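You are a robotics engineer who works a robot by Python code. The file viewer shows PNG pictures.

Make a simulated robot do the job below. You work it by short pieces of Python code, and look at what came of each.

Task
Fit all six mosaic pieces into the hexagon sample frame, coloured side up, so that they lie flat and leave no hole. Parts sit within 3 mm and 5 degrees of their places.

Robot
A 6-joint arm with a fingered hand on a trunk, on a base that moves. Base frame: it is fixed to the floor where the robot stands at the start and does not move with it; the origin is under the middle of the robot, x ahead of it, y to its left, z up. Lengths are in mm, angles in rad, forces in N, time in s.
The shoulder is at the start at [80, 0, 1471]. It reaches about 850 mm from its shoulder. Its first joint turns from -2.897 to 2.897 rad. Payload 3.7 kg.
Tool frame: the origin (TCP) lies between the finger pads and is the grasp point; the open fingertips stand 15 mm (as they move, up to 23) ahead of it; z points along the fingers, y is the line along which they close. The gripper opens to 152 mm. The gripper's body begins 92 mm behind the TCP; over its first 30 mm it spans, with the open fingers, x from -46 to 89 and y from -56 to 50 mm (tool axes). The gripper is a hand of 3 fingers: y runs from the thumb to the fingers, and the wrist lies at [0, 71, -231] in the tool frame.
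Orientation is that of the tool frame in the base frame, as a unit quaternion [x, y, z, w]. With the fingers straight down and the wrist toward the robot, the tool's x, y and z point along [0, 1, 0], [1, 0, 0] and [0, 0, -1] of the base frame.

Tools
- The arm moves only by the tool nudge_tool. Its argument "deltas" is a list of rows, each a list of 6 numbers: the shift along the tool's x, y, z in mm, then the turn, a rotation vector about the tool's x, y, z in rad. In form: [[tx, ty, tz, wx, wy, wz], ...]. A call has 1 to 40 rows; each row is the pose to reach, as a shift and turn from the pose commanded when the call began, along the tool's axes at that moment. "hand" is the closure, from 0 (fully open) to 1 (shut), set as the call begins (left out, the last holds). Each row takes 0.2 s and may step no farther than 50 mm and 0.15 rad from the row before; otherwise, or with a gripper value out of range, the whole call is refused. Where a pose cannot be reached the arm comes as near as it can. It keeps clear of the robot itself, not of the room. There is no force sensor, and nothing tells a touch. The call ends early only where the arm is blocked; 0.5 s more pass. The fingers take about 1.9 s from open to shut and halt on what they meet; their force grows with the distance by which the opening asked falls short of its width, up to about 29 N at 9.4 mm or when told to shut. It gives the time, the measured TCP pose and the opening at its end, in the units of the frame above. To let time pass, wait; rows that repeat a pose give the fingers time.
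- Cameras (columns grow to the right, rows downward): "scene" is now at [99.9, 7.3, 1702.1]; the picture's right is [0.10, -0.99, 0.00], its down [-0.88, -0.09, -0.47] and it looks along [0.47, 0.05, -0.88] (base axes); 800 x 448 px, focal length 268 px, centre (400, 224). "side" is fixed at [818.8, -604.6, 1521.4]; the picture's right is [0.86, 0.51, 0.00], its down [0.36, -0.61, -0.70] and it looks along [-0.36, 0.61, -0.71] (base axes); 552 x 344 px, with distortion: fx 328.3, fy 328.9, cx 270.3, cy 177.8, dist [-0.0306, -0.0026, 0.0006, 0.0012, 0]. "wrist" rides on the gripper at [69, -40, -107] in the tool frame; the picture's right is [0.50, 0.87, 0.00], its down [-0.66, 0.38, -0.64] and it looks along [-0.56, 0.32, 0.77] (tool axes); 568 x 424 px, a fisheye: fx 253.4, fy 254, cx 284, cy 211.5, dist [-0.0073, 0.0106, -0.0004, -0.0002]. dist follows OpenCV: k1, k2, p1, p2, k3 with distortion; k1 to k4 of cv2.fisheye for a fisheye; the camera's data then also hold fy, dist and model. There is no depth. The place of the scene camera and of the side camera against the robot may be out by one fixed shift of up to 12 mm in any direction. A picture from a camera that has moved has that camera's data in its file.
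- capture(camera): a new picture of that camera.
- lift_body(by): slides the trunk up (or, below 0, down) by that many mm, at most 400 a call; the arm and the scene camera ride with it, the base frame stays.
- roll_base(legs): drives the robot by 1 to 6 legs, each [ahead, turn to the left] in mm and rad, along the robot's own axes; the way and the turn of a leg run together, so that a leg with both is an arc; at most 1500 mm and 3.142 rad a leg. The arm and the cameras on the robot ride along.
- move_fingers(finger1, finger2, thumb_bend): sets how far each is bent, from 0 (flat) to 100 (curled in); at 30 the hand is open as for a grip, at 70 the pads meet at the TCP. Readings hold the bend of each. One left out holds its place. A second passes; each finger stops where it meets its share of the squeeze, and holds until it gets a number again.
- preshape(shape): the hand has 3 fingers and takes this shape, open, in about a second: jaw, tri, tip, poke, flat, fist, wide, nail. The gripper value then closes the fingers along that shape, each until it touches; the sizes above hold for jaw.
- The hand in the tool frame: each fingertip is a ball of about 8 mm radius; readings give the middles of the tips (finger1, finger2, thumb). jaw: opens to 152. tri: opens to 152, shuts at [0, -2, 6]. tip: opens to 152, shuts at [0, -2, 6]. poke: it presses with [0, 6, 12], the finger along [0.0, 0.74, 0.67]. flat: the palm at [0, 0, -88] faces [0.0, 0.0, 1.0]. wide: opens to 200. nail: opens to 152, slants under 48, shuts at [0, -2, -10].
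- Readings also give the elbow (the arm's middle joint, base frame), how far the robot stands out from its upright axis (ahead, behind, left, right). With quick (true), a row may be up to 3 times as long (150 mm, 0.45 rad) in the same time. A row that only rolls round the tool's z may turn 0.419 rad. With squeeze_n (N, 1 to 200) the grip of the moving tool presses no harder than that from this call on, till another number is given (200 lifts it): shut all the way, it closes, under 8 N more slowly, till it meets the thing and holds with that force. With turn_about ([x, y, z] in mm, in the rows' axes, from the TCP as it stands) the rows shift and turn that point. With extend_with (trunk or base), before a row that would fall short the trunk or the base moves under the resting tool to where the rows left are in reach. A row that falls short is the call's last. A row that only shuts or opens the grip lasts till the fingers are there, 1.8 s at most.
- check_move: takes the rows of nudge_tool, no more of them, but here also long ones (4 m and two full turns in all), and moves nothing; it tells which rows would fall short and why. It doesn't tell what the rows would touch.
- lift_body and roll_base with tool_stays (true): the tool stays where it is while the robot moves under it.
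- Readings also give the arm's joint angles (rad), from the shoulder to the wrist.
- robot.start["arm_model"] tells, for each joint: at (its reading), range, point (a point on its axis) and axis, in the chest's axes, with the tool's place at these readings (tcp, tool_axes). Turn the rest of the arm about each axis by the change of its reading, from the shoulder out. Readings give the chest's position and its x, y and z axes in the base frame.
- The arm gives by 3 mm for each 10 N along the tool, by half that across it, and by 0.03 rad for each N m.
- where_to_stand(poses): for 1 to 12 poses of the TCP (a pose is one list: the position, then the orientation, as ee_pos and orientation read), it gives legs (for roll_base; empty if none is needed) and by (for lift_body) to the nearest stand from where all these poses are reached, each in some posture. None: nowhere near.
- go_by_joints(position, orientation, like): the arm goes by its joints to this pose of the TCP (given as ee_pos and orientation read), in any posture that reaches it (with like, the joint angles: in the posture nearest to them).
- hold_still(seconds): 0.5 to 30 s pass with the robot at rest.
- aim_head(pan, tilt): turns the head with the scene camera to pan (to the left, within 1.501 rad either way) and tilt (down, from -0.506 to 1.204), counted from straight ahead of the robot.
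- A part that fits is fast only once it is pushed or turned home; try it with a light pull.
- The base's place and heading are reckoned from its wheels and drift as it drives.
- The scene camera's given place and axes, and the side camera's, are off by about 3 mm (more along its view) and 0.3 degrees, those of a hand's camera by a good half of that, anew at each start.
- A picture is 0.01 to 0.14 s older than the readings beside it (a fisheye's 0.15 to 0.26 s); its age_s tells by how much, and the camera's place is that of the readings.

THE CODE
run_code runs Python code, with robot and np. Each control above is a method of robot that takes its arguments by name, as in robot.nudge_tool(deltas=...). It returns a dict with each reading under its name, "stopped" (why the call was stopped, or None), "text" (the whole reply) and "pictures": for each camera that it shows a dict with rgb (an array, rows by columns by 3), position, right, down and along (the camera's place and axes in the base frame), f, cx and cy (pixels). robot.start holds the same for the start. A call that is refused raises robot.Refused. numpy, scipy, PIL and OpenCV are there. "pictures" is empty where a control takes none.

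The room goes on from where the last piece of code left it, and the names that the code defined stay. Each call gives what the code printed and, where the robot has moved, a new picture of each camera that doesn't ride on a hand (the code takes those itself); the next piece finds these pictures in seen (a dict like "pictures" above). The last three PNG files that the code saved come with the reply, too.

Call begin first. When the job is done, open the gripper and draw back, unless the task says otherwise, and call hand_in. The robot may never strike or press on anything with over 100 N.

Request:
begin()

```text
The code runs in /workdir/runs/start0.
time: 0.0
ee_pos: [329.6, -14.2, 797.6]
orientation: [0.707, 0.708, -0.001, -0.001]
gripper_width: 151.6
shape: jaw
bend: [30.0, 30.0, 30.0]
fingertips: [[72.6, 41.5, 6.3], [-73.1, 42.1, 6.2], [0.1, -84.4, 6.3]]
joint angles: [0.045, 0.133, 0.0, 1.147, -0.031, -1.976, -0.047]
elbow: [160.7, -4.2, 1138.7]
trunk travel left (down, up): [-832.0, 8.0]
robot x, y, heading: [-0.3, 0.4, -0.001]
stands out: [452.0, 268.0, 304.0, 304.0]
chest position: [-0.3, -0.5, 1471.1]
chest axes: [[1.0, 0.0, 0.0], [0.0, 1.0, 0.0], [0.0, 0.0, 1.0]]
head pan, tilt: [0.105, 1.079]
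at 0 s; pictures: scene, side
```

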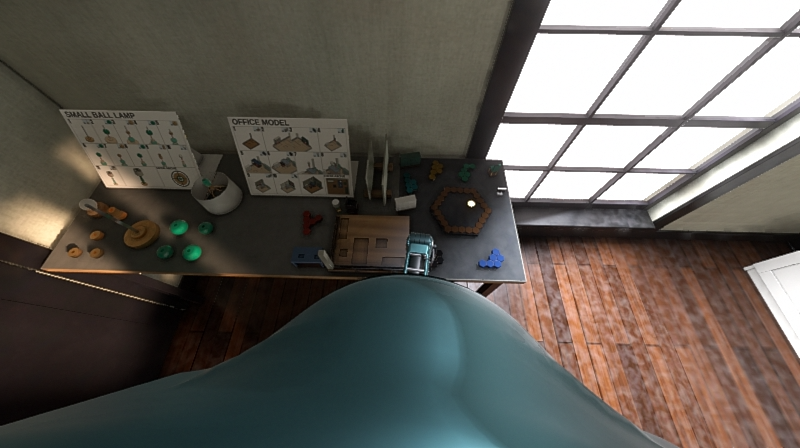

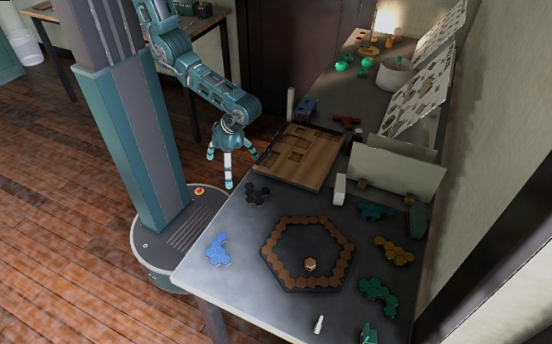

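```python
from PIL import Image
import cv2
print(robot.start.keys())
for k,v in robot.start['pictures'].items():
    print(k,{a:b for a,b in v.items() if a!='rgb'})
print(robot.start['arm_model'])
P=robot.start['pictures']
def up(rgb,box,s,name,gam=1):
    x0,y0,x1,y1=box
    a=rgb[y0:y1,x0:x1]
    a=cv2.resize(a,None,fx=s,fy=s,interpolation=cv2.INTER_CUBIC)
    if gam!=1: a=(255*(a/255.)**gam).astype(np.uint8)
    Image.fromarray(a).save(name)
up(P['scene']['rgb'],(280,120,540,300),5,'a.png',0.7)
up(P['side']['rgb'],(160,90,460,344),4,'b.png',0.7)
r=robot.capture(camera='wrist')
print(r['text'])
w=r['pictures']['wrist']; print({a:b for a,b in w.items() if a!='rgb'})
up(w['rgb'],(0,0,568,424),2,'c.png')
```

```text
dict_keys(['stopped', 'text', 'time', 'ee_pos', 'orientation', 'gripper_width', 'shape', 'bend', 'fingertips', 'joint angles', 'elbow', 'trunk travel left (down, up)', 'robot x, y, heading', 'stands out', 'chest position', 'chest axes', 'head pan, tilt', 'pictures', 'arm_model'])
scene {'position': array([  99.9,    7.3, 1702.1]), 'right': array([ 0.1047, -0.9945,  0.    ]), 'down': array([-0.8763, -0.0922, -0.4729]), 'along': array([ 0.4703,  0.0495, -0.8811]), 'f': 268.2, 'cx': 400.0, 'cy': 224.0, 'age_s': 0.031}
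wrist {'position': array([290.7,  53.2, 905.9]), 'right': array([0.8658, 0.5004, 0.002 ]), 'down': array([ 0.3816, -0.6629,  0.6441]), 'along': array([ 0.3237, -0.557 , -0.7649]), 'f': 253.4, 'cx': 284.0, 'cy': 211.5, 'fy': 254.0, 'dist': array([-0.0073,  0.0106, -0.0004, -0.0002]), 'model': 'fisheye', 'age_s': 0.258}
side {'position': array([ 818.8, -604.6, 1521.4]), 'right': array([0.8626, 0.5059, 0.    ]), 'down': array([ 0.3601, -0.6141, -0.7023]), 'along': array([-0.3553,  0.6058, -0.7119]), 'f': 328.3, 'cx': 270.3, 'cy': 177.8, 'fy': 328.9, 'dist': array([-0.0306, -0.0026,  0.0006,  0.0012,  0.    ]), 'model': 'radial', 'age_s': 0.069}
{'at': [0.0459, 0.13247, 0.0, 1.14616, -0.03211, -1.97606, -0.04782], 'range': [[-2.86234, 2.86234], [-1.15192, 2.16421], [0.0, 0.0], [0.03491, 2.56563], [-2.86234, 2.86234], [-2.00713, 0.95993], [-3.00197, 3.00197]], 'point': [[80.0, 0.0, 98.3], [80.0, 0.0, 0.1], [93.5, -0.6, -101.4], [159.7, -3.7, -333.6], [229.8, -6.9, -391.3], [400.0, -14.7, -442.5], [355.0, -14.7, -496.2]], 'axis': [[0.0, 0.0, -1.0], [-0.0458, -0.9989, 0.0], [0.0, 0.0, 0.0], [-0.0458, -0.9989, 0.0], [0.9566, -0.0439, -0.2879], [-0.0366, -0.9989, 0.0307], [-0.6427, 0.0, -0.7661]], 'slides': [False, False, False, False, False, False, False], 'tcp': [329.3, -14.7, -673.1], 'tool_axes': [[0.0, 1.0, 0.0], [1.0, 0.0, 0.0001], [0.0001, 0.0, -1.0]]}
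taken
{'position': array([290.7,  53.2, 905.9]), 'right': array([0.8658, 0.5004, 0.002 ]), 'down': array([ 0.3816, -0.6629,  0.6441]), 'along': array([ 0.3237, -0.557 , -0.7649]), 'f': 253.4, 'cx': 284.0, 'cy': 211.5, 'fy': 254.0, 'dist': array([-0.0073,  0.0106, -0.0004, -0.0002]), 'model': 'fisheye', 'age_s': 0.258}
at 0 s; pictures: a.png, b.png, c.png
```

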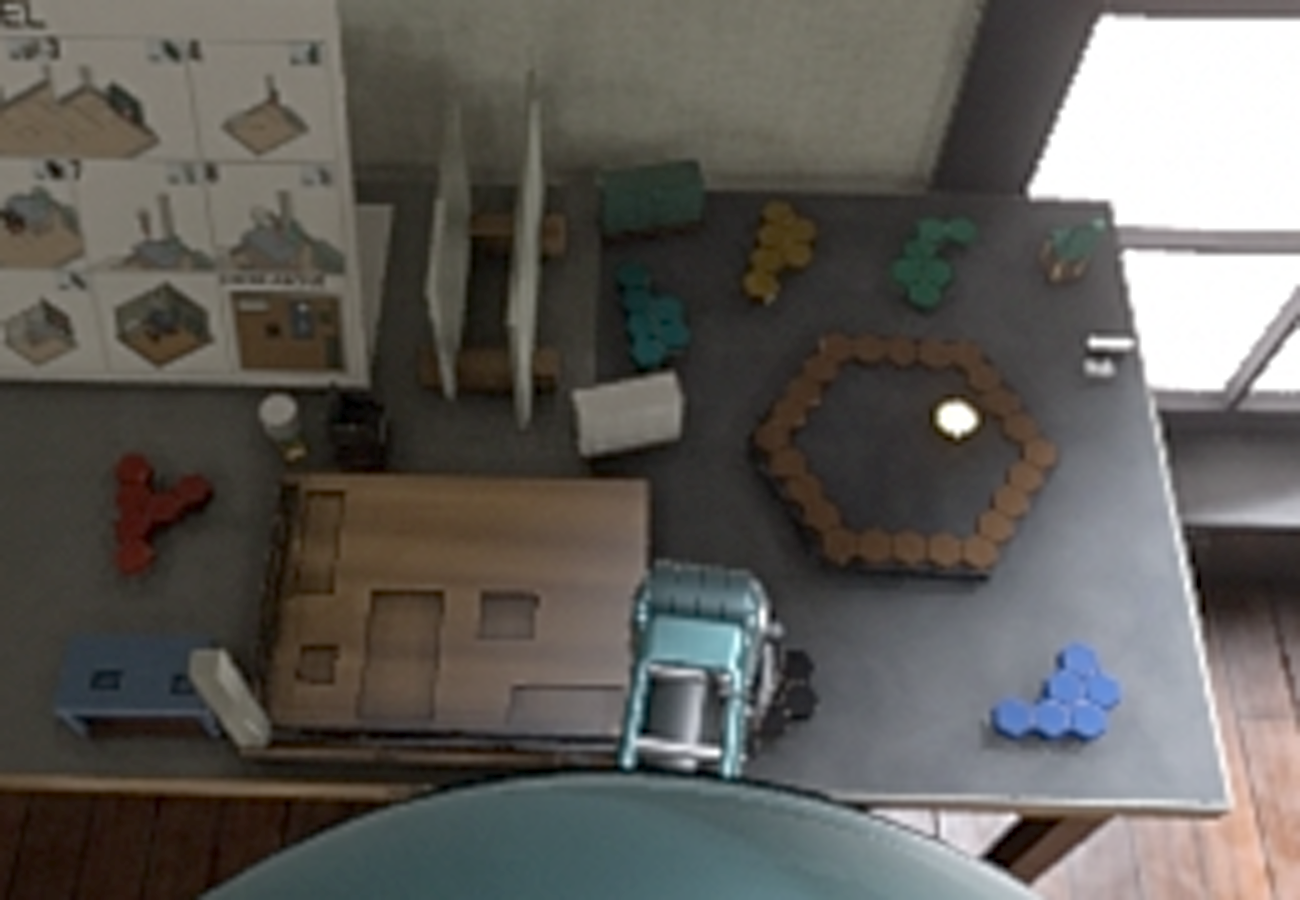

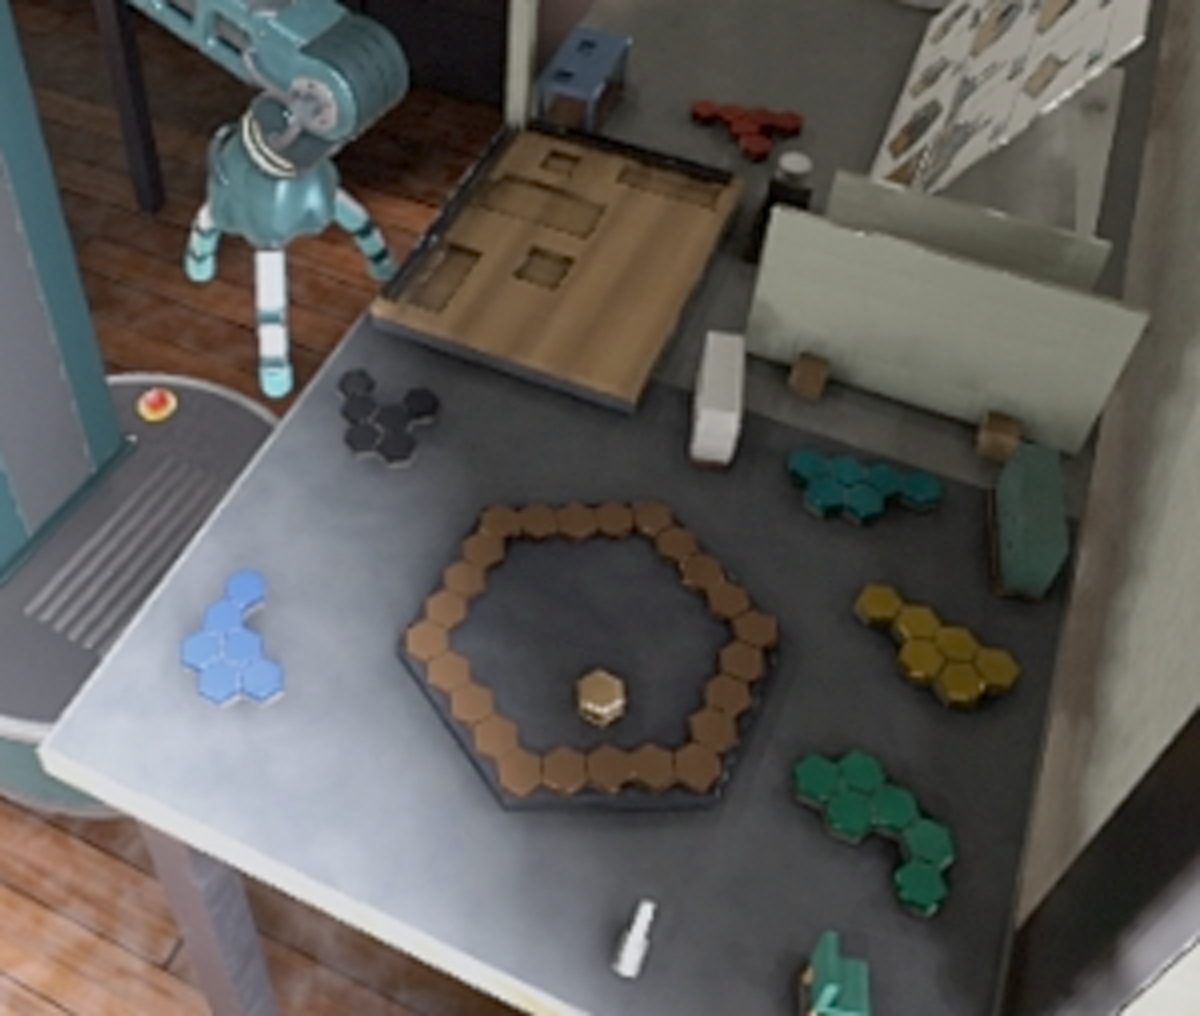

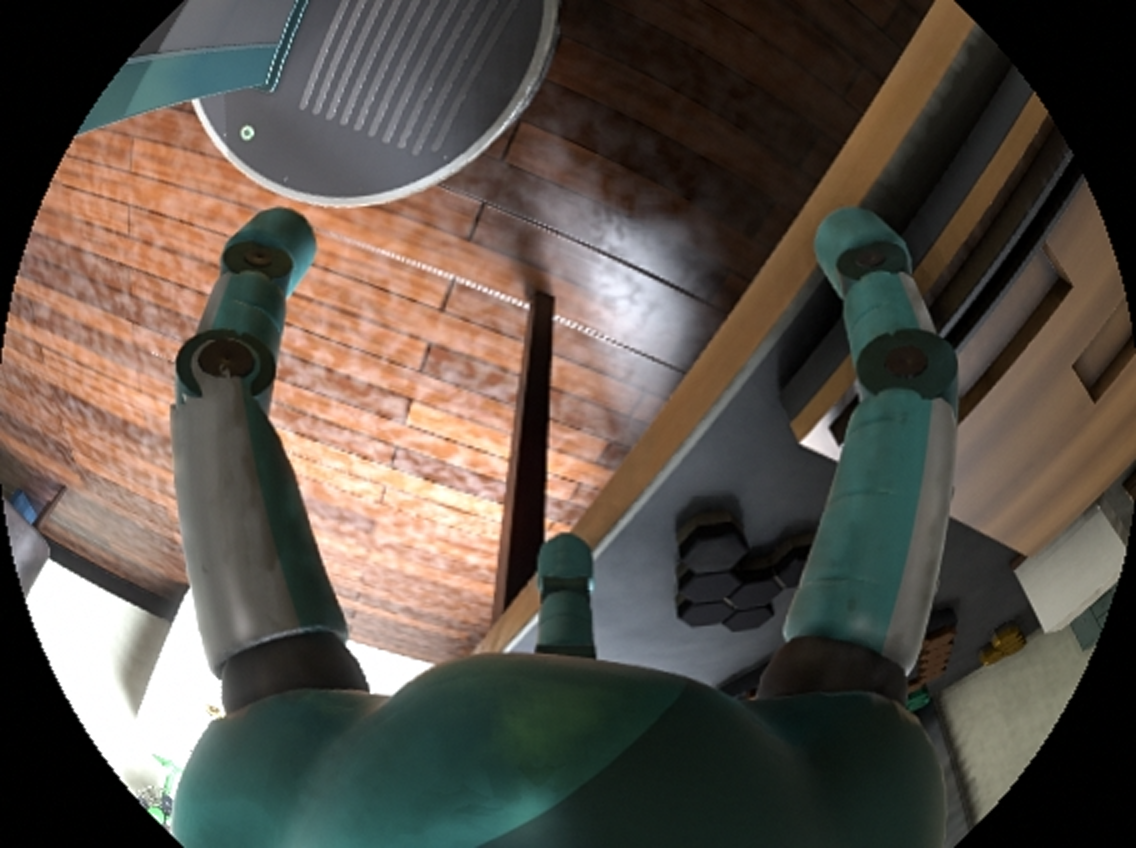

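```python
from scipy.spatial.transform import Rotation as Rot
def camR(c): 
    M=np.array([c['right'],c['down'],c['along']],float)
    u,s,vt=np.linalg.svd(M); return u@vt
def proj(c,X):
    X=np.asarray(X,float); sh=X.shape[:-1]
    p=(X.reshape(-1,3)-c['position'])@camR(c).T
    fx=c['f']; fy=c.get('fy',fx); m=c.get('model')
    if m=='fisheye':
        r=np.hypot(p[:,0],p[:,1]); th=np.arctan2(r,p[:,2]); k=c['dist']
        td=th*(1+k[0]*th**2+k[1]*th**4+k[2]*th**6+k[3]*th**8)
        x=p[:,0]/np.maximum(r,1e-9)*td; y=p[:,1]/np.maximum(r,1e-9)*td
    else:
        x=p[:,0]/p[:,2]; y=p[:,1]/p[:,2]
        if m=='radial':
            k1,k2,p1,p2,k3=c['dist']; r2=x*x+y*y; g=1+k1*r2+k2*r2**2+k3*r2**3
            x,y=x*g+2*p1*x*y+p2*(r2+2*x*x), y*g+p1*(r2+2*y*y)+2*p2*x*y
    return np.stack([fx*x+c['cx'],fy*y+c['cy']],-1).reshape(sh+(2,))
def ray(c,uv):
    uv=np.asarray(uv,float).reshape(-1,2)
    fx=c['f']; fy=c.get('fy',fx); m=c.get('model')
    x=(uv[:,0]-c['cx'])/fx; y=(uv[:,1]-c['cy'])/fy
    if m=='fisheye':
        td=np.hypot(x,y); th=td.copy(); k=c['dist']
        for i in range(20): th=td/(1+k[0]*th**2+k[1]*th**4+k[2]*th**6+k[3]*th**8)
        d=np.stack([x/np.maximum(td,1e-9)*np.sin(th),y/np.maximum(td,1e-9)*np.sin(th),np.cos(th)],-1)
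    else:
        if m=='radial':
            K=np.array([[fx,0,c['cx']],[0,fy,c['cy']],[0,0,1]])
            q=cv2.undistortPoints(uv.reshape(-1,1,2),K,np.array(c['dist'])).reshape(-1,2); x,y=q[:,0],q[:,1]
        d=np.stack([x,y,np.ones_like(x)],-1); d/=np.linalg.norm(d,axis=1,keepdims=True)
    return d@camR(c)
def onz(c,uv,z):
    d=ray(c,uv); t=(z-c['position'][2])/d[:,2]
    return c['position']+d*t[:,None]
def tri(obs):
    A=np.zeros((3,3)); b=np.zeros(3)
    for c,uv in obs:
        d=ray(c,uv)[0]; M=np.eye(3)-np.outer(d,d); A+=M; b+=M@c['position']
    X=np.linalg.solve(A,b)
    return X,[np.round(proj(c,X)-uv,1) for c,uv in obs]
S=P['scene'];D=P['side']
for n,a,b in [('post',(955,417),(600,690)),('corner',(1228,806),(45,750)),('blue end',(1013,718),(245,586)),('frame c',(840,547),(497,521)),('frame c2',(1038,455),(520,770)),('red',(192,490),(755,146))]:
    print(n,tri([(S,np.array(a)/5+[280,120]-0.5),(D,np.array(b)/4+[160,90]-0.5)]))
def top(c,z,xr,yr,s=2,gam=1,grid=50):
    # image: up = +x, left = +y
    xs=np.arange(xr[1],xr[0],-1/s); ys=np.arange(yr[1],yr[0],-1/s)
    X,Y=np.meshgrid(xs,ys,indexing='ij')
    uv=proj(c,np.stack([X,Y,np.full_like(X,z)],-1)).astype(np.float32)
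    im=cv2.remap(c['rgb'],uv[...,0],uv[...,1],cv2.INTER_CUBIC)
    if gam!=1: im=(255*(im/255.)**gam).astype(np.uint8)
    im=np.ascontiguousarray(im)
    if grid:
        for x in np.arange(np.ceil(xr[0]/grid)*grid,xr[1],grid):
            v=int(round((xr[1]-x)*s)); cv2.line(im,(0,v),(12,v),(255,255,0),1); cv2.putText(im,str(int(x)),(14,v+4),0,0.45,(255,255,0),1)
        for y in np.arange(np.ceil(yr[0]/grid)*grid,yr[1],grid):
            u=int(round((yr[1]-y)*s)); cv2.line(im,(u,0),(u,12),(255,255,0),1); cv2.putText(im,str(int(y)),(u-14,26),0,0.45,(255,255,0),1)
        for x in np.arange(np.ceil(xr[0]/grid)*grid,xr[1],grid):
            for y in np.arange(np.ceil(yr[0]/grid)*grid,yr[1],grid):
                cv2.circle(im,(int(round((yr[1]-y)*s)),int(round((xr[1]-x)*s))),1,(255,255,0),-1)
    return im
def sv(im,n): Image.fromarray(im).save(n)
```

```text
post (array([ 692.63733724, -205.80669957,  820.75902797]), [array([-0.2, -0.2]), array([-0.4,  0.2])])
corner (array([ 412.6689631 , -395.68544182,  786.77306706]), [array([-0.6, -0.4]), array([-0.9,  0.2])])
blue end (array([ 455.44838238, -245.16413136,  803.51005328]), [array([-0.4, -0.4]), array([-0.7,  0.2])])
frame c (array([ 574.88414638, -120.09903991,  810.84031473]), [array([-0.3, -0.3]), array([-0.6,  0.2])])
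frame c2 (array([ 672.4785104 , -271.12648583,  809.67005288]), [array([-0.4, -0.4]), array([-0.9,  0.3])])
red (array([572.79049923, 373.85294154, 806.9816032 ]), [array([0., 0.]), array([ 0., -0.])])
at 0 s; pictures: none, as the robot has not moved
```

```python
sv(top(D,805,(350,950),(-450,450),1.5,0.7),'a.png')
sv(top(S,805,(350,950),(-450,450),1.5,0.7),'b.png')
```

```text
at 0 s; pictures: a.png, b.png
```

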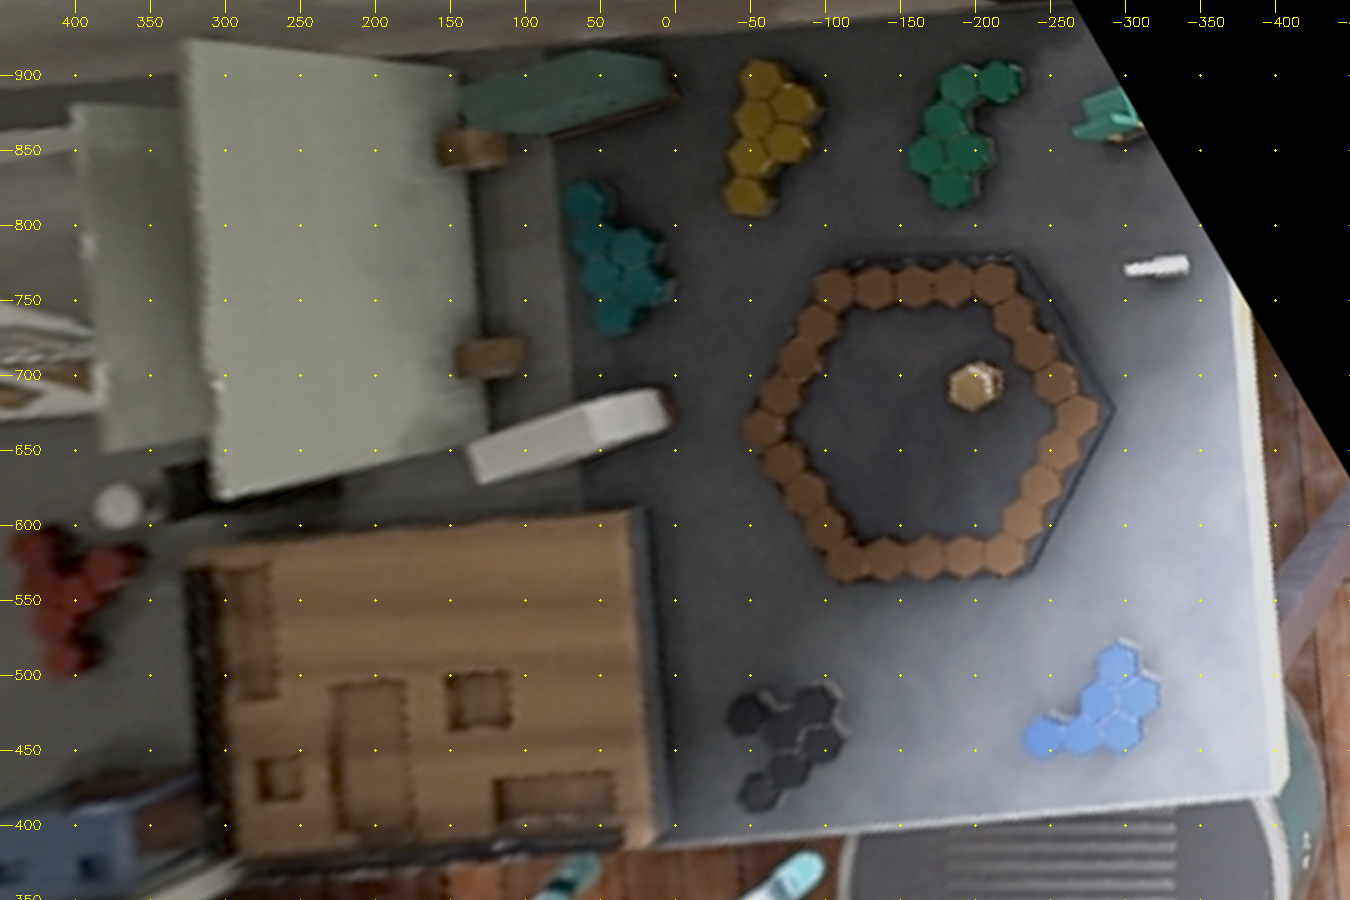

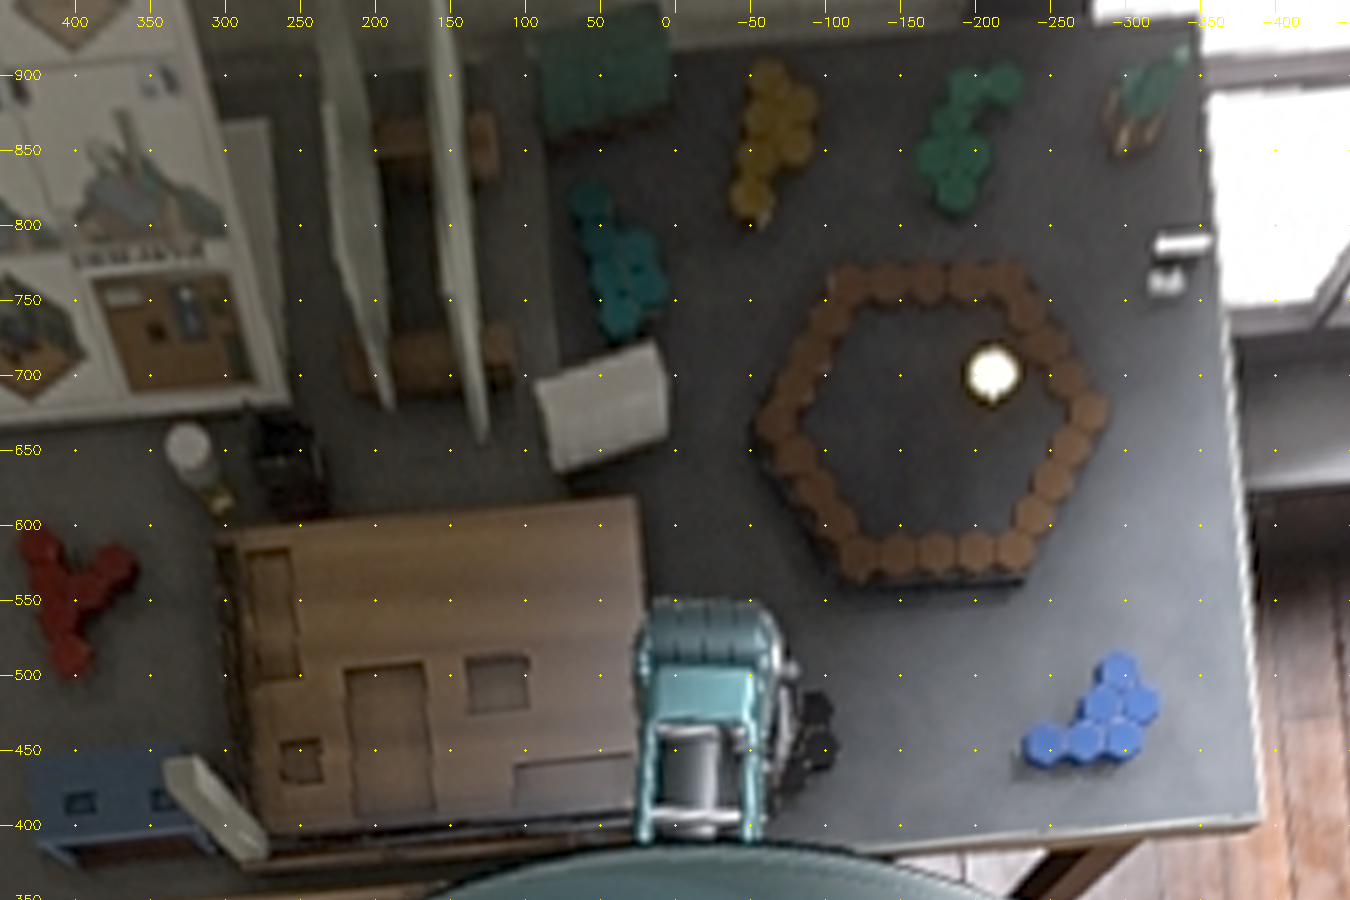

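```python
import itertools
raw={'blue':[(455,-246),(458,-271),(460,-297),(483,-283),(486,-309),(507,-294)],
'black':[(422,-56),(437,-77),(454,-97),(463,-72),(479,-94),(473,-48)],
'teal':[(816,59),(791,54),(766,49),(741,40),(785,27),(760,20)],
'yellow':[(819,-49),(845,-52),(871,-55),(896,-58),(854,-76),(880,-80)],
'green':[(824,-184),(846,-170),(848,-197),(871,-181),(893,-191),(895,-217)],
'red':[(513,400),(538,408),(562,415),(587,423),(556,390),(573,372)]}
def R2(a): return np.array([[np.cos(a),-np.sin(a)],[np.sin(a),np.cos(a)]])
Bm=np.array([[1,0],[0.5,np.sqrt(3)/2]])  # axial -> xy (rows)
shapes={};pose0={}
for n,c in raw.items():
    c=np.array(c,float); z=0
    for i in range(6):
        for j in range(i):
            d=c[i]-c[j]
            if np.hypot(*d)<33: z+=np.exp(6j*np.arctan2(d[1],d[0]))
    a=np.angle(z)/6
    ax=((c-c[0])@R2(a))/26@np.linalg.inv(Bm)
    shapes[n]=np.round(ax).astype(int); pose0[n]=(c.mean(0),a)
    print(n,np.degrees(a).round(1),shapes[n].tolist(),np.abs(ax-np.round(ax)).max().round(2))
fa=np.radians(92.5) # frame lattice first axis
fc=np.array([670,-166.])
post=((np.array([692,-205])-fc)@R2(fa))/26@np.linalg.inv(Bm); print(post); post=tuple(np.round(post).astype(int))
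cells=[(q,r) for q in range(-3,4) for r in range(-3,4) if abs(q+r)<=3 and (q,r)!=post]
def rot60(s,k):
    s=np.array(s)
    for i in range(k%6): s=np.stack([-s[:,1],s[:,0]+s[:,1]],1)
    return s
pl={}
for n,s in shapes.items():
    pl[n]=[]
    for k in range(6):
        t=rot60(s,k)
        for c in cells:
            u=[tuple(x) for x in t+np.array(c)]
            if all(x in cells for x in u): pl[n].append((k,c,frozenset(u)))
sols=[]
def rec(free,left,cur):
    if not left: sols.append(dict(cur)); return
    c=min(free)
    for n in left:
        for k,o,u in pl[n]:
            if c in u and u<=free: rec(free-u,[m for m in left if m!=n],cur+[(n,(k,o))])
rec(frozenset(cells),list(shapes),[])
print(len(sols))
for s in sols:
    print({n:(k,o,round(float((np.degrees(fa+k*np.pi/3-pose0[n][1])+180)%360-180))) for n,(k,o) in s.items()})
r=robot.nudge_tool(deltas=[[0,-10,-40,0,0,0],[0,-10,-80,0,0,0],[0,-10,-120,0,0,0],[0,0,-160,0,0,0],[0,0,-200,0,0,0]])
print(r['text'])
```

```text
blue -25.0 [[0, 0], [1, -1], [2, -2], [2, -1], [3, -2], [3, -1]] 0.08
black 8.2 [[0, 0], [1, -1], [2, -2], [2, -1], [3, -2], [2, 0]] 0.05
teal 14.8 [[0, 0], [-1, 0], [-2, 0], [-3, 0], [-1, -1], [-2, -1]] 0.14
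yellow -7.9 [[0, 0], [1, 0], [2, 0], [3, 0], [2, -1], [3, -1]] 0.08
green -25.8 [[0, 0], [0, 1], [1, 0], [1, 1], [2, 1], [3, 0]] 0.08
red 16.1 [[0, 0], [1, 0], [2, 0], [3, 0], [2, -1], [3, -2]] 0.11
[-1.08519436 -0.90057337]
1
{'red': (1, (-3, 0), 136), 'blue': (0, (-2, -1), 118), 'yellow': (0, (-2, 0), 100), 'black': (4, (0, 3), -36), 'green': (5, (0, 2), 58), 'teal': (1, (2, 0), 138)}
time: 0.6
ee_pos: [326.9, -15.3, 805.2]
orientation: [0.707, 0.708, -0.001, -0.001]
gripper_width: 151.6
shape: jaw
bend: [30.0, 30.0, 30.0]
fingertips: [[72.6, 41.5, 6.3], [-73.1, 42.1, 6.2], [0.1, -84.4, 6.3]]
joint angles: [0.047, 0.115, 0.0, 1.197, -0.033, -2.011, -0.051]
elbow: [153.6, -2.9, 1133.8]
out of reach, approached as far as the arm can: row 1 (row 1: joint 5 at its end (1 is at the shoulder); short by 34.0 mm and 0.0 rad)
joints allow a turn about the tool's z of: [3.142, -2.967]
trunk travel left (down, up): [-832.0, 8.0]
robot x, y, heading: [-0.3, 0.4, -0.001]
stands out: [450.0, 268.0, 304.0, 304.0]
chest position: [-0.7, -0.5, 1471.1]
chest axes: [[1.0, 0.0, 0.0003], [0.0, 1.0, 0.0], [-0.0003, 0.0, 1.0]]
head pan, tilt: [0.105, 1.079]
at 1 s; pictures: scene, side
```

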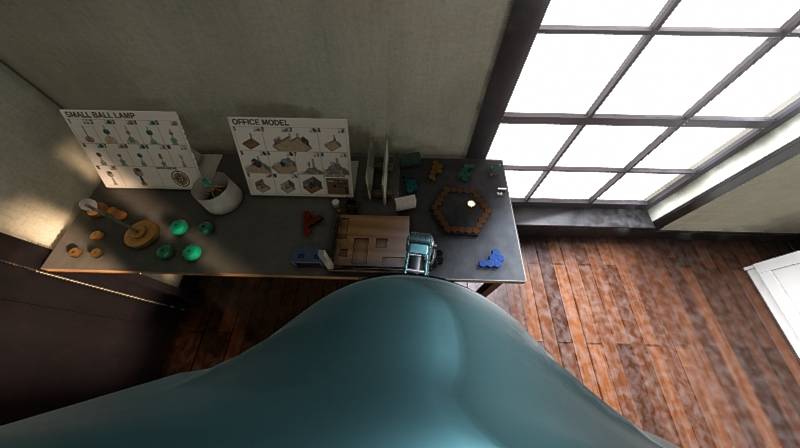

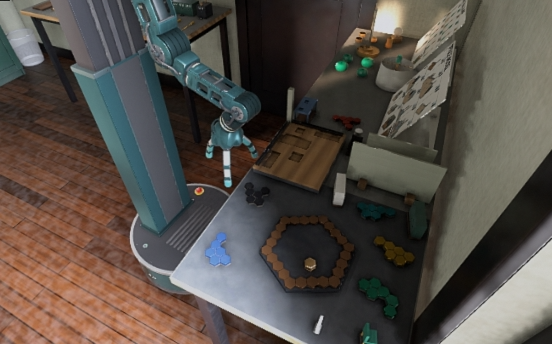

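```python
from scipy.optimize import least_squares
AM=robot.start['arm_model']
JI=[0,1,3,4,5,6]
q0=np.array(AM['at'])[JI]; QR=np.array(AM['range'])[JI]; JP=np.array(AM['point'])[JI]; JA=np.array(AM['axis'])[JI]; JA/=np.linalg.norm(JA,axis=1,keepdims=True)
T0p=np.array(AM['tcp']); T0R=np.array(AM['tool_axes']).T
def rod(a,t):
    K=np.array([[0,-a[2],a[1]],[a[2],0,-a[0]],[-a[1],a[0],0]]); return np.eye(3)+np.sin(t)*K+(1-np.cos(t))*K@K
def fk(q,full=False):
    R=np.eye(3); p=np.zeros(3); pts=[];axs=[]
    for i in range(6):
        pts.append(R@JP[i]+p); axs.append(R@JA[i])
        Ri=rod(JA[i],q[i]-q0[i]); p=p+R@(JP[i]-Ri@JP[i]); R=R@Ri
    if full: return R@T0p+p,R@T0R,np.array(pts),np.array(axs)
    return R@T0p+p,R@T0R
def Rdown(yaw):
    # yaw 0 = start orientation (tool y along base +x)
    return rod([0,0,1],yaw)@np.array([[0,1,0],[1,0,0],[0,0,-1.]]).T
W0=JP[4]
def ik_all(p,R):
    # p in chest frame. analytic-ish with spherical wrist
    wl=T0R.T@(W0-T0p); w=p+R@wl
    out=[]
    L1=np.linalg.norm(JP[2]-JP[1]); L2=np.linalg.norm(W0-JP[2])
    d=w-JP[1]; rr=np.hypot(d[0],d[1]); D_=np.linalg.norm(d)
    if D_>L1+L2 or D_<abs(L1-L2): return out
    d0=W0-JP[1]; az0=np.arctan2(d0[1],d0[0])
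    qa=q0[0]-(np.arctan2(d[1],d[0])-az0)
    def el(v): return np.arctan2(np.hypot(v[0],v[1]),-v[2])
    e1_0=el(JP[2]-JP[1]); e2_0=el(W0-JP[2])
    g=np.arccos(np.clip((D_**2-L1**2-L2**2)/(2*L1*L2),-1,1))
    e1=np.arctan2(rr,-d[2])-np.arctan2(L2*np.sin(g),L1+L2*np.cos(g))
    qb=q0[1]+e1-e1_0; qc=q0[2]+g-(e2_0-e1_0)
    R3=rod(JA[0],qa-q0[0])@rod(JA[1],qb-q0[1])@rod(JA[2],qc-q0[2])
    M=R3.T@R@T0R.T
    a4,a5,a6=JA[3:]
    t=M@a6
    b=np.cross(a4,a5)
    ang0=np.arctan2(np.cross(a4,a6)@a5,a4@a6)
    c=np.arccos(np.clip(t@a4,-1,1))
    for s in (1,-1):
        d5=s*c-ang0; v=rod(a5,d5)@a6
        d4=np.arctan2(np.cross(v,t)@a4,v@t-(v@a4)*(t@a4))
        N=rod(a5,d5).T@rod(a4,d4).T@M
        d6=np.arctan2(np.cross(a5,N@a5)@a6,a5@N@a5)
        q=np.array([qa,qb,qc,q0[3]+d4,q0[4]+d5,q0[5]+d6]); q=(q+np.pi)%(2*np.pi)-np.pi
        out.append(q)
    return out
def margin(q): return np.minimum(q-QR[:,0],QR[:,1]-q).min()
print(ik_all(T0p,T0R),q0)
for q in ik_all(np.array([400,-100,-500.]),Rdown(1.0)): print(q.round(2),fk(q)[0].round(1),margin(q))
for yaw in range(0,181,30):
    print('yaw',yaw)
    for z in range(-700,-99,75):
        s=''
        for x in range(200,751,25):
            qs=ik_all(np.array([x,0,z]),Rdown(np.radians(yaw)))
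            m=[margin(q)>0.05 for q in qs]
            s+=' .' if not any(m) else (' B' if all(m) else (' +' if m[0] else ' -'))
        print(z,s)
```

```text
[array([0.0459    , 0.13246996, 1.14616007, 3.10947354, 1.97608447,
       3.09376608]), array([ 0.0459    ,  0.13246996,  1.14616007, -0.03211   , -1.97606003,
       -0.04782   ])] [ 0.0459   0.13247  1.14616 -0.03211 -1.97606 -0.04782]
[0.11 0.2  1.72 2.39 2.13 1.68] [ 400. -100. -500.] -1.172057660796117
[ 0.11  0.2   1.72 -0.75 -2.13 -1.46] [ 400. -100. -500.] -0.12483321733583796
yaw 0
-700  - - - - - - - - . . . . . . . . . . . . . . .
-625  . . . . . . . . . . - . . . . . . . . . . . .
-550  . . . . . . . . . . . . . - . . . . . . . . .
-475  . . . . . . . . . . . . . . . . . . . . . . .
-400  . . . . . . . . . . . . . . . . . . . . . . .
-325  . . . . . . . . . . . . . . . . . . . . . . .
-250  . . . . . . . . . . . . . . . . . . . . . . .
-175  . . . . . . . . . . . . . . . . . . . . . . .
-100  . . . . . . . . . . . . . . . . . . . . . . .
yaw 30
-700  - - - - - - - - - . . . . . . . . . . . . . .
-625  . . . . . . . . . . - - . . . . . . . . . . .
-550  . . . . . . . . . . . . . - . . . . . . . . .
-475  . . . . . . . . . . . . . . . . . . . . . . .
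-400  . . . . . . . . . . . . . . . . . . . . . . .
-325  . . . . . . . . . . . . . . . . . . . . . . .
-250  . . . . . . . . . . . . . . . . . . . . . . .
-175  . . . . . . . . . . . . . . . . . . . . . . .
-100  . . . . . . . . . . . . . . . . . . . . . . .
yaw 60
-700  - - - - - - - - - . . . . . . . . . . . . . .
-625  . . . . . . - - - - - - - . . . . . . . . . .
-550  . . . . . . . . . . . . . - - . . . . . . . .
-475  . . . . . . . . . . . . . . . . . . . . . . .
-400  . . . . . . . . . . . . . . . . . . . . . . .
-325  . . . . . . . . . . . . . . . . . . . . . . .
-250  . . . . . . . . . . . . . . . . . . . . . . .
-175  . . . . . . . . . . . . . . . . . . . . . . .
-100  . . . . . . . . . . . . . . . . . . . . . . .
yaw 90
-700  - - - - - - - - - - - . . . . . . . . . . . .
-625  - - - - - - - - - - - - - - . . . . . . . . .
-550  . . . - - - - - - - - - - - - - . . . . . . .
-475  . . . . . . . . . . . . - - - - - - . . . . .
-400  . . . . . . . . . . . . . . . . - - - . . . .
-325  . . . . . . . . . . . . . . . . . . - - . . .
-250  . . . . . . . . . . . . . . . . . . . - . . .
-175  . . . . . . . . . . . . . . . . . . . - . . .
-100  . . . . . . . . . . . . . . . . . . . . . . .
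yaw 120
-700  - - - - - - - - - - - - . . . . . . . . . . .
-625  - - - - - - - - - - - - - - - . . . . . . . .
-550  - - - - - - - - - - - - - - - - - - . . . . .
-475  - - - - - - - - - - - - - - - - - - - . . . .
-400  . . . . . . . . . . - - - - - - - - - - . . .
-325  . . . . . . . . . . . . . . - - - - - - - . .
-250  . . . . . . . . . . . . . . . . . - - - - . .
-175  . . . . . . . . . . . . . . . . . . - - - . .
-100  . . . . . . . . . . . . . . . . . . . - - . .
yaw 150
-700  B B B B B B B B B B B B B . . . . . . . . . .
-625  - - - - - - - - - - - - B B B B B . . . . . .
-550  - - - - - - - - - - - - - - - - - - B . . . .
-475  . . - - - - - - - - - - - - - - - - - - . . .
-400  . . . . . . - - - - - - - - - - - - - - - . .
-325  . . . . . . . . . . . . - - - - - - - - - - .
-250  . . . . . . . . . . . . . . . - - - - - - - .
-175  . . . . . . . . . . . . . . . . . - - - - - .
-100  . . . . . . . . . . . . . . . . . . - - - - .
yaw 180
-700  . . . . . . . . . . . . . . . . . . . . . . .
-625  . . . . . . . . . . . . . . . . . . . . . . .
-550  . . . . . . . . . . . . . . . . . . . . . . .
-475  . . . . . . . . . . . . . . . . . . . . . . .
-400  . . . . . . . . . . . . . . . . . . . . . . .
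-325  . . . . . . . . . . . . . . . . . . . . . . .
-250  . . . . . . . . . . . . . . . . . . . . . . .
-175  . . . . . . . . . . . . . . . . . . . . . . .
-100  . . . . . . . . . . . . . . . . . . . . . . .
at 1 s; pictures: none, as the robot has not moved
```

```python
st={'r':r}
def upd(r):
    if 'ee_pos' in r: st['r']=r
    if r.get('stopped'): print('STOPPED:',r['stopped'])
    for l in r['text'].split('\n'):
        if any(w in l for w in ('out of reach','blocked','bump','short','back')): print('!!',l)
    return r
def cur():
    r=st['r']; return np.array(r['ee_pos'],float),Rot.from_quat(r['orientation']).as_matrix()
def yaw_of(R): return np.arctan2(R[1,1],R[0,1])
def chest():
    r=st['r']; return np.array(r['chest position'],float),np.array(r['chest axes'],float).T
def reach(p,R,ch=None):
    cp,cR=ch if ch is not None else chest()
    qs=ik_all(cR.T@(np.array(p)-cp),cR.T@R)
    if not qs: return -9,None
    return margin(qs[1]),qs[1]
def interp(p0,R0,p1,R1,step=30,astep=0.12):
    rv=Rot.from_matrix(R0.T@R1).as_rotvec()
    n=max(1,int(np.ceil(np.linalg.norm(p1-p0)/step)),int(np.ceil(np.linalg.norm(rv)/astep)))
    return [(p0+(p1-p0)*i/n,R0@Rot.from_rotvec(rv*i/n).as_matrix()) for i in range(1,n+1)]
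def path(wps,step=30,astep=0.12,start=None):
    p,R=start if start is not None else cur(); out=[]
    for p1,R1 in wps:
        p1=np.array(p1,float); out+=interp(p,R,p1,R1,step,astep); p,R=p1,R1
    return out
def rows_of(ps):
    p0,R0=cur()
    return [[float(v) for v in np.r_[R0.T@(p-p0),Rot.from_matrix(R0.T@R).as_rotvec()]] for p,R in ps]
def go(wps,step=30,astep=0.12,check=True,**kw):
    ps=path(wps,step,astep)
    if check:
        ms=[reach(p,R)[0] for p,R in ps]
        if min(ms)<0.0: raise Exception('unreachable %s'%np.round(ms,2))
    while ps:
        # chunks with total turn below pi
        p0,R0=cur(); n=0
        while n<min(40,len(ps)) and Rot.from_matrix(R0.T@ps[n][1]).magnitude()<2.8: n+=1
        r=upd(robot.nudge_tool(deltas=rows_of(ps[:n]),**kw)); ps=ps[n:]
        if r.get('stopped') or 'out of reach' in r['text']: raise Exception(r['text'])
    return r
def hand(h,n=1,**kw): return upd(robot.nudge_tool(deltas=[[0,0,0,0,0,0]]*n,hand=h,**kw))
def show():
    r=st['r']; p,R=cur()
    print('t',r['time'],'p',p.round(1),'yaw',np.degrees(yaw_of(R)).round(1),'tilt',np.degrees(np.arccos(-R[2,2])).round(1),'w',r['gripper_width'],r['shape'],'bend',r['bend'],'tips',r['fingertips'],'q',r['joint angles'],'chest',r['chest position'],'base',r['robot x, y, heading'])
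rad=np.radians
hand(0.8); show()
p,R=cur()
go([(p+[0,0,-3],Rdown(rad(40))),(p,Rdown(rad(90))),(p+[0,0,130],Rdown(rad(130)))]); show()
print(st['r']['text'])
```

```text
t 3.3 p [328.5 -15.2 805.8] yaw 0.1 tilt 0.2 w 28.9 jaw bend [66.0, 66.0, 62.0] tips [[16.2, 8.8, 5.3], [-15.5, 8.5, 4.8], [0.1, -22.1, 4.9]] q [0.047, 0.115, 0.0, 1.197, -0.033, -2.011, -0.051] chest [-0.3, -0.5, 1471.1] base [-0.3, 0.4, -0.001]
t 7.8 p [328.  -14.6 934.3] yaw 129.9 tilt 0.3 w 30.4 jaw bend [62.0, 62.0, 62.0] tips [[19.6, 12.3, 6.0], [-20.3, 11.7, 6.5], [-0.7, -23.4, 5.2]] q [-0.194, -0.267, 0.0, 2.096, -0.604, -1.464, -2.121] chest [-0.3, -0.5, 1471.1] base [-0.3, 0.4, -0.001]
time: 7.8
ee_pos: [328.0, -14.6, 934.3]
orientation: [-0.341, 0.94, -0.002, 0.001]
gripper_width: 30.4
shape: jaw
bend: [62.0, 62.0, 62.0]
fingertips: [[19.6, 12.3, 6.0], [-20.3, 11.7, 6.5], [-0.7, -23.4, 5.2]]
joint angles: [-0.194, -0.267, 0.0, 2.096, -0.604, -1.464, -2.121]
elbow: [24.8, -9.1, 1135.9]
joints allow a turn about the tool's z of: [0.698, -0.698]
trunk travel left (down, up): [-832.0, 8.0]
robot x, y, heading: [-0.3, 0.4, -0.001]
stands out: [380.0, 268.0, 304.0, 304.0]
chest position: [-0.3, -0.5, 1471.1]
chest axes: [[1.0, 0.0, 0.0], [0.0, 1.0, 0.0], [0.0, 0.0, 1.0]]
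head pan, tilt: [0.105, 1.079]
at 8 s; pictures: scene, side
```

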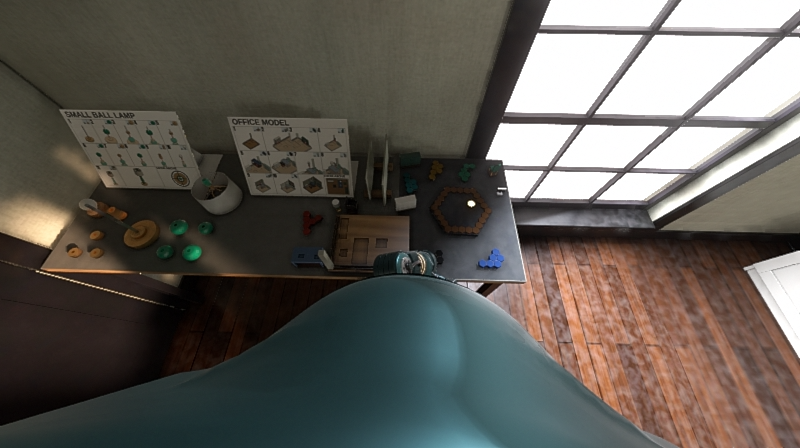

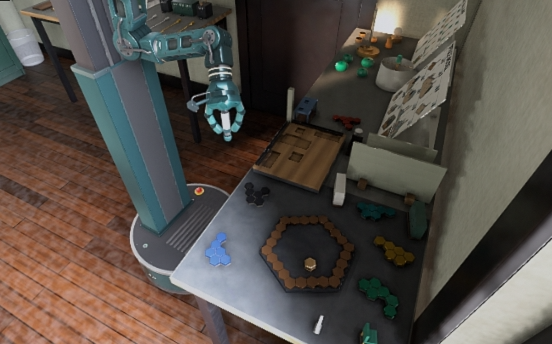

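```python
def cap(cam='wrist'):
    r=robot.capture(camera=cam); c=r['pictures'][cam]; c['tool']=cur(); c['base']=st['r']['robot x, y, heading']; c['tips']=st['r']['fingertips']; return c
ims=[]
for shp in ['tip','nail']:
    upd(robot.preshape(shape=shp))
    for h in [0,0.4,0.55,0.65,0.7,0.75,0.8,0.85,0.9,1.0]:
        r=hand(h,3); print(shp,h,r['gripper_width'],r['bend'],r['fingertips'])
        if h in (0.65,0.8): ims.append(cap()['rgb'])
        if h==0.8: 
            c=cap('side'); up(c['rgb'],(180,60,270,150),6,'s_%s.png'%shp)
sv(cv2.resize(np.vstack([np.hstack(ims[:2]),np.hstack(ims[2:])]),None,fx=1.4,fy=1.4,interpolation=cv2.INTER_CUBIC),'a.png')
```

```text
tip 0 151.4 [30.0, 30.0, 30.0] [[72.9, 41.2, 6.4], [-72.1, 42.2, 6.4], [0.4, -85.9, 5.6]]
tip 0.4 90.5 [46.0, 46.0, 46.0] [[46.4, 26.7, 5.8], [-46.4, 27.4, 5.9], [-0.4, -54.0, 5.5]]
tip 0.55 66.9 [52.0, 52.0, 53.0] [[36.2, 20.9, 6.3], [-35.9, 21.2, 6.6], [0.7, -42.1, 7.0]]
tip 0.65 54.1 [56.0, 56.0, 55.0] [[29.9, 18.7, 6.3], [-29.5, 17.9, 6.0], [-0.1, -35.0, 5.0]]
tip 0.7 46.1 [58.0, 58.0, 58.0] [[27.2, 14.9, 6.2], [-27.0, 14.8, 5.9], [-0.5, -31.7, 5.5]]
tip 0.75 38.0 [60.0, 60.0, 60.0] [[24.3, 13.7, 5.8], [-24.5, 13.6, 6.5], [-0.4, -27.1, 6.0]]
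tip 0.8 29.3 [62.0, 62.0, 62.0] [[20.0, 11.5, 5.6], [-20.5, 11.7, 5.9], [0.1, -23.8, 6.7]]
tip 0.85 22.2 [65.0, 65.0, 64.0] [[16.6, 9.0, 6.7], [-15.9, 9.1, 5.8], [0.0, -19.5, 6.4]]
tip 0.9 15.6 [66.0, 66.0, 66.0] [[13.9, 8.0, 6.0], [-14.8, 8.6, 5.9], [0.1, -16.3, 6.1]]
tip 1.0 0.0 [71.0, 71.0, 70.0] [[6.7, 3.7, 6.3], [-5.8, 2.7, 6.2], [-0.8, -5.1, 6.0]]
nail 0 150.7 [30.0, 30.0, 31.0] [[73.5, 42.4, 6.0], [-73.2, 42.1, 7.0], [0.0, -84.5, 6.3]]
nail 0.4 90.9 [46.0, 46.0, 46.0] [[46.2, 27.3, 5.6], [-45.9, 27.3, 5.9], [-0.1, -53.9, 5.8]]
nail 0.55 68.0 [52.0, 52.0, 49.0] [[37.3, 20.4, 4.4], [-37.5, 21.6, 4.3], [-0.5, -43.0, 4.4]]
nail 0.65 52.8 [59.0, 59.0, 46.0] [[29.9, 16.7, -6.4], [-30.3, 16.9, -7.0], [0.4, -35.1, -7.2]]
nail 0.7 47.1 [63.0, 63.0, 49.0] [[26.6, 14.5, -9.8], [-27.2, 15.3, -10.1], [0.7, -30.6, -9.9]]
nail 0.75 38.5 [65.0, 65.0, 52.0] [[23.3, 13.6, -10.2], [-24.1, 14.4, -10.0], [0.3, -27.2, -10.0]]
nail 0.8 29.3 [68.0, 68.0, 54.0] [[19.9, 11.8, -10.2], [-19.8, 11.9, -10.4], [-0.3, -22.7, -10.6]]
nail 0.85 21.1 [70.0, 70.0, 56.0] [[16.2, 9.6, -10.0], [-15.4, 9.1, -9.9], [-0.4, -19.5, -10.2]]
nail 0.9 13.6 [72.0, 72.0, 58.0] [[12.5, 7.9, -9.9], [-13.0, 7.9, -10.3], [0.8, -15.6, -9.9]]
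nail 1.0 0.3 [76.0, 76.0, 89.0] [[6.1, 3.0, -10.9], [-6.5, 1.9, -9.9], [-0.2, -5.9, -11.3]]
at 36 s; pictures: scene, side, s_tip.png, s_nail.png, a.png
```

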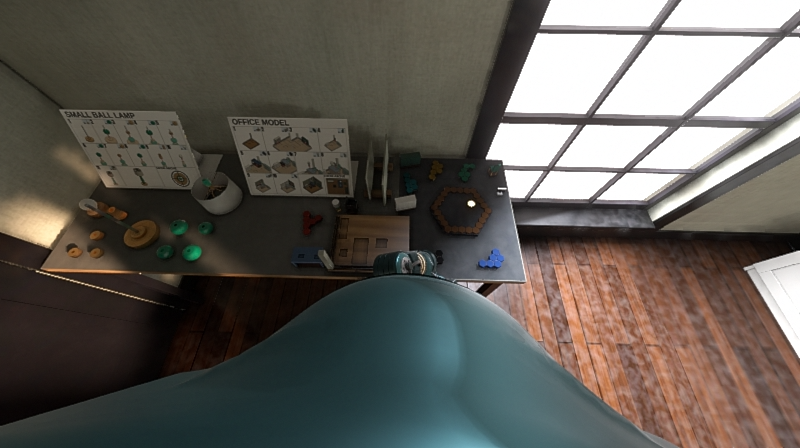

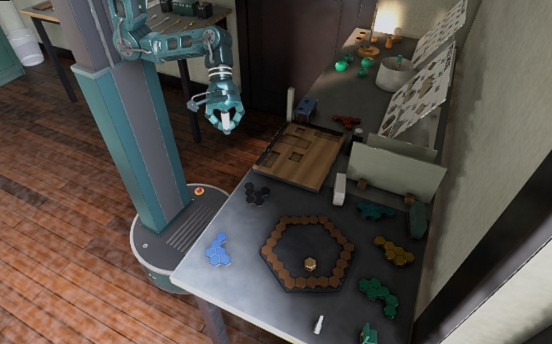

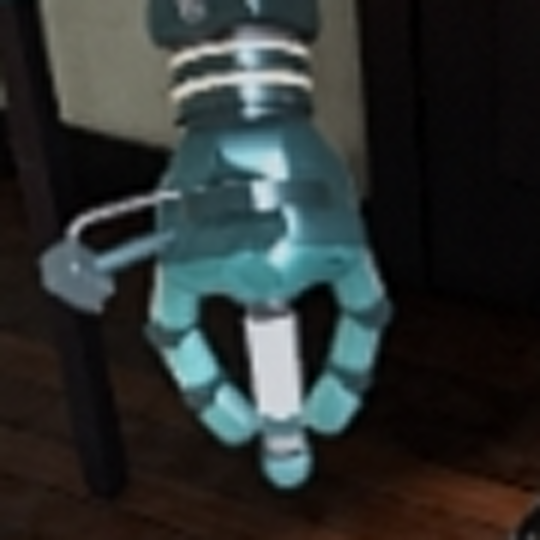

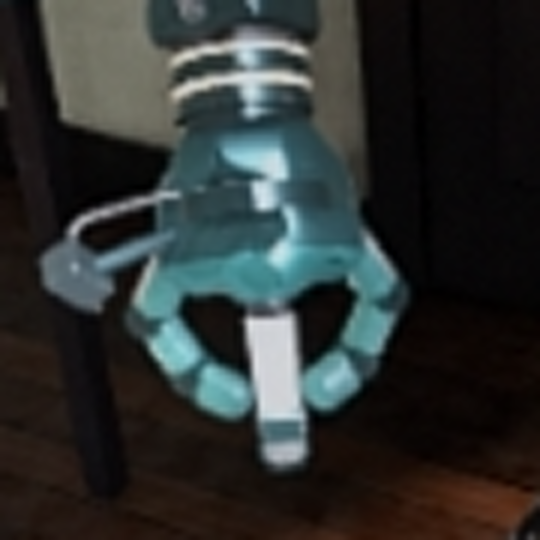

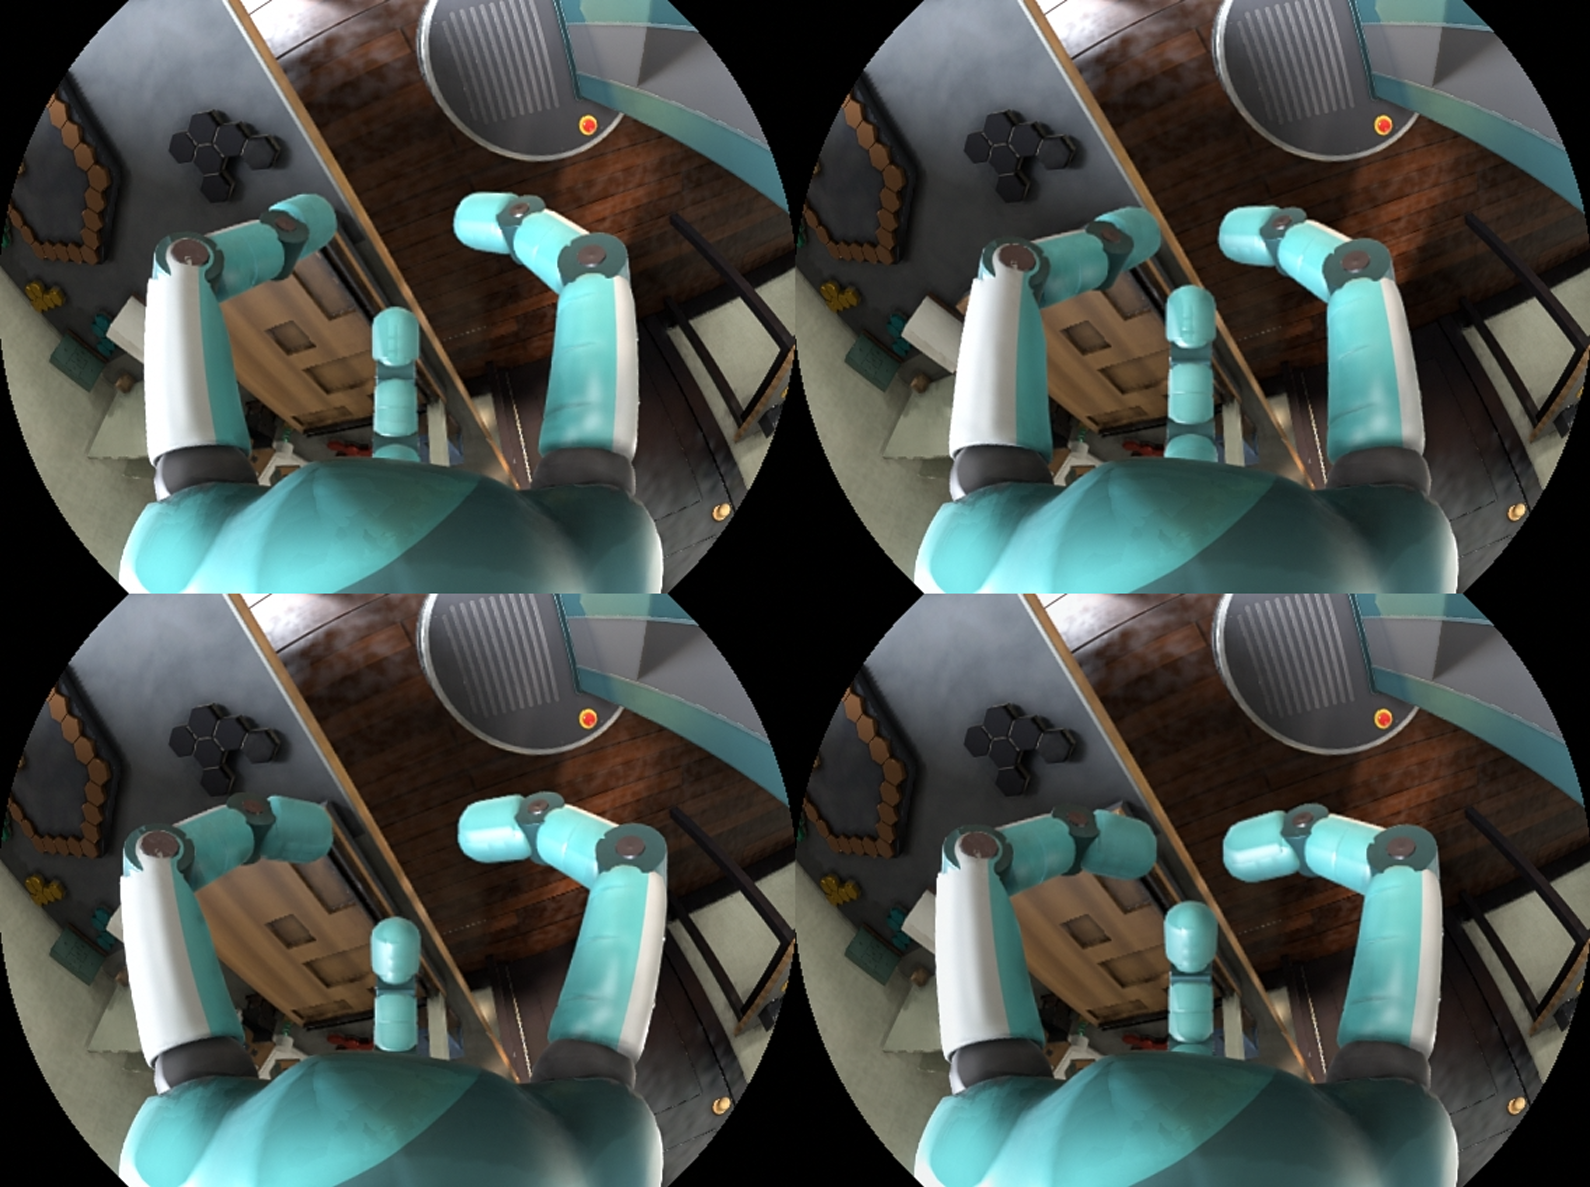

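```python
upd(robot.preshape(shape='tip')); show()
w=cap(); d=cap('side')
up(w['rgb'],(150,0,568,200),3,'a.png',0.7); up(d['rgb'],(60,0,300,344),3,'b.png',0.7)
```

```text
t 36.8 p [327.9 -14.4 934.5] yaw 129.9 tilt 0.2 w 141.7 tip bend [33.0, 33.0, 33.0] tips [[66.9, 39.1, 7.8], [-68.8, 38.8, 7.9], [0.0, -79.4, 7.7]] q [-0.195, -0.267, 0.0, 2.096, -0.606, -1.466, -2.121] chest [-0.3, -0.5, 1471.1] base [-0.3, 0.4, -0.001]
at 37 s; pictures: scene, side, a.png, b.png
```

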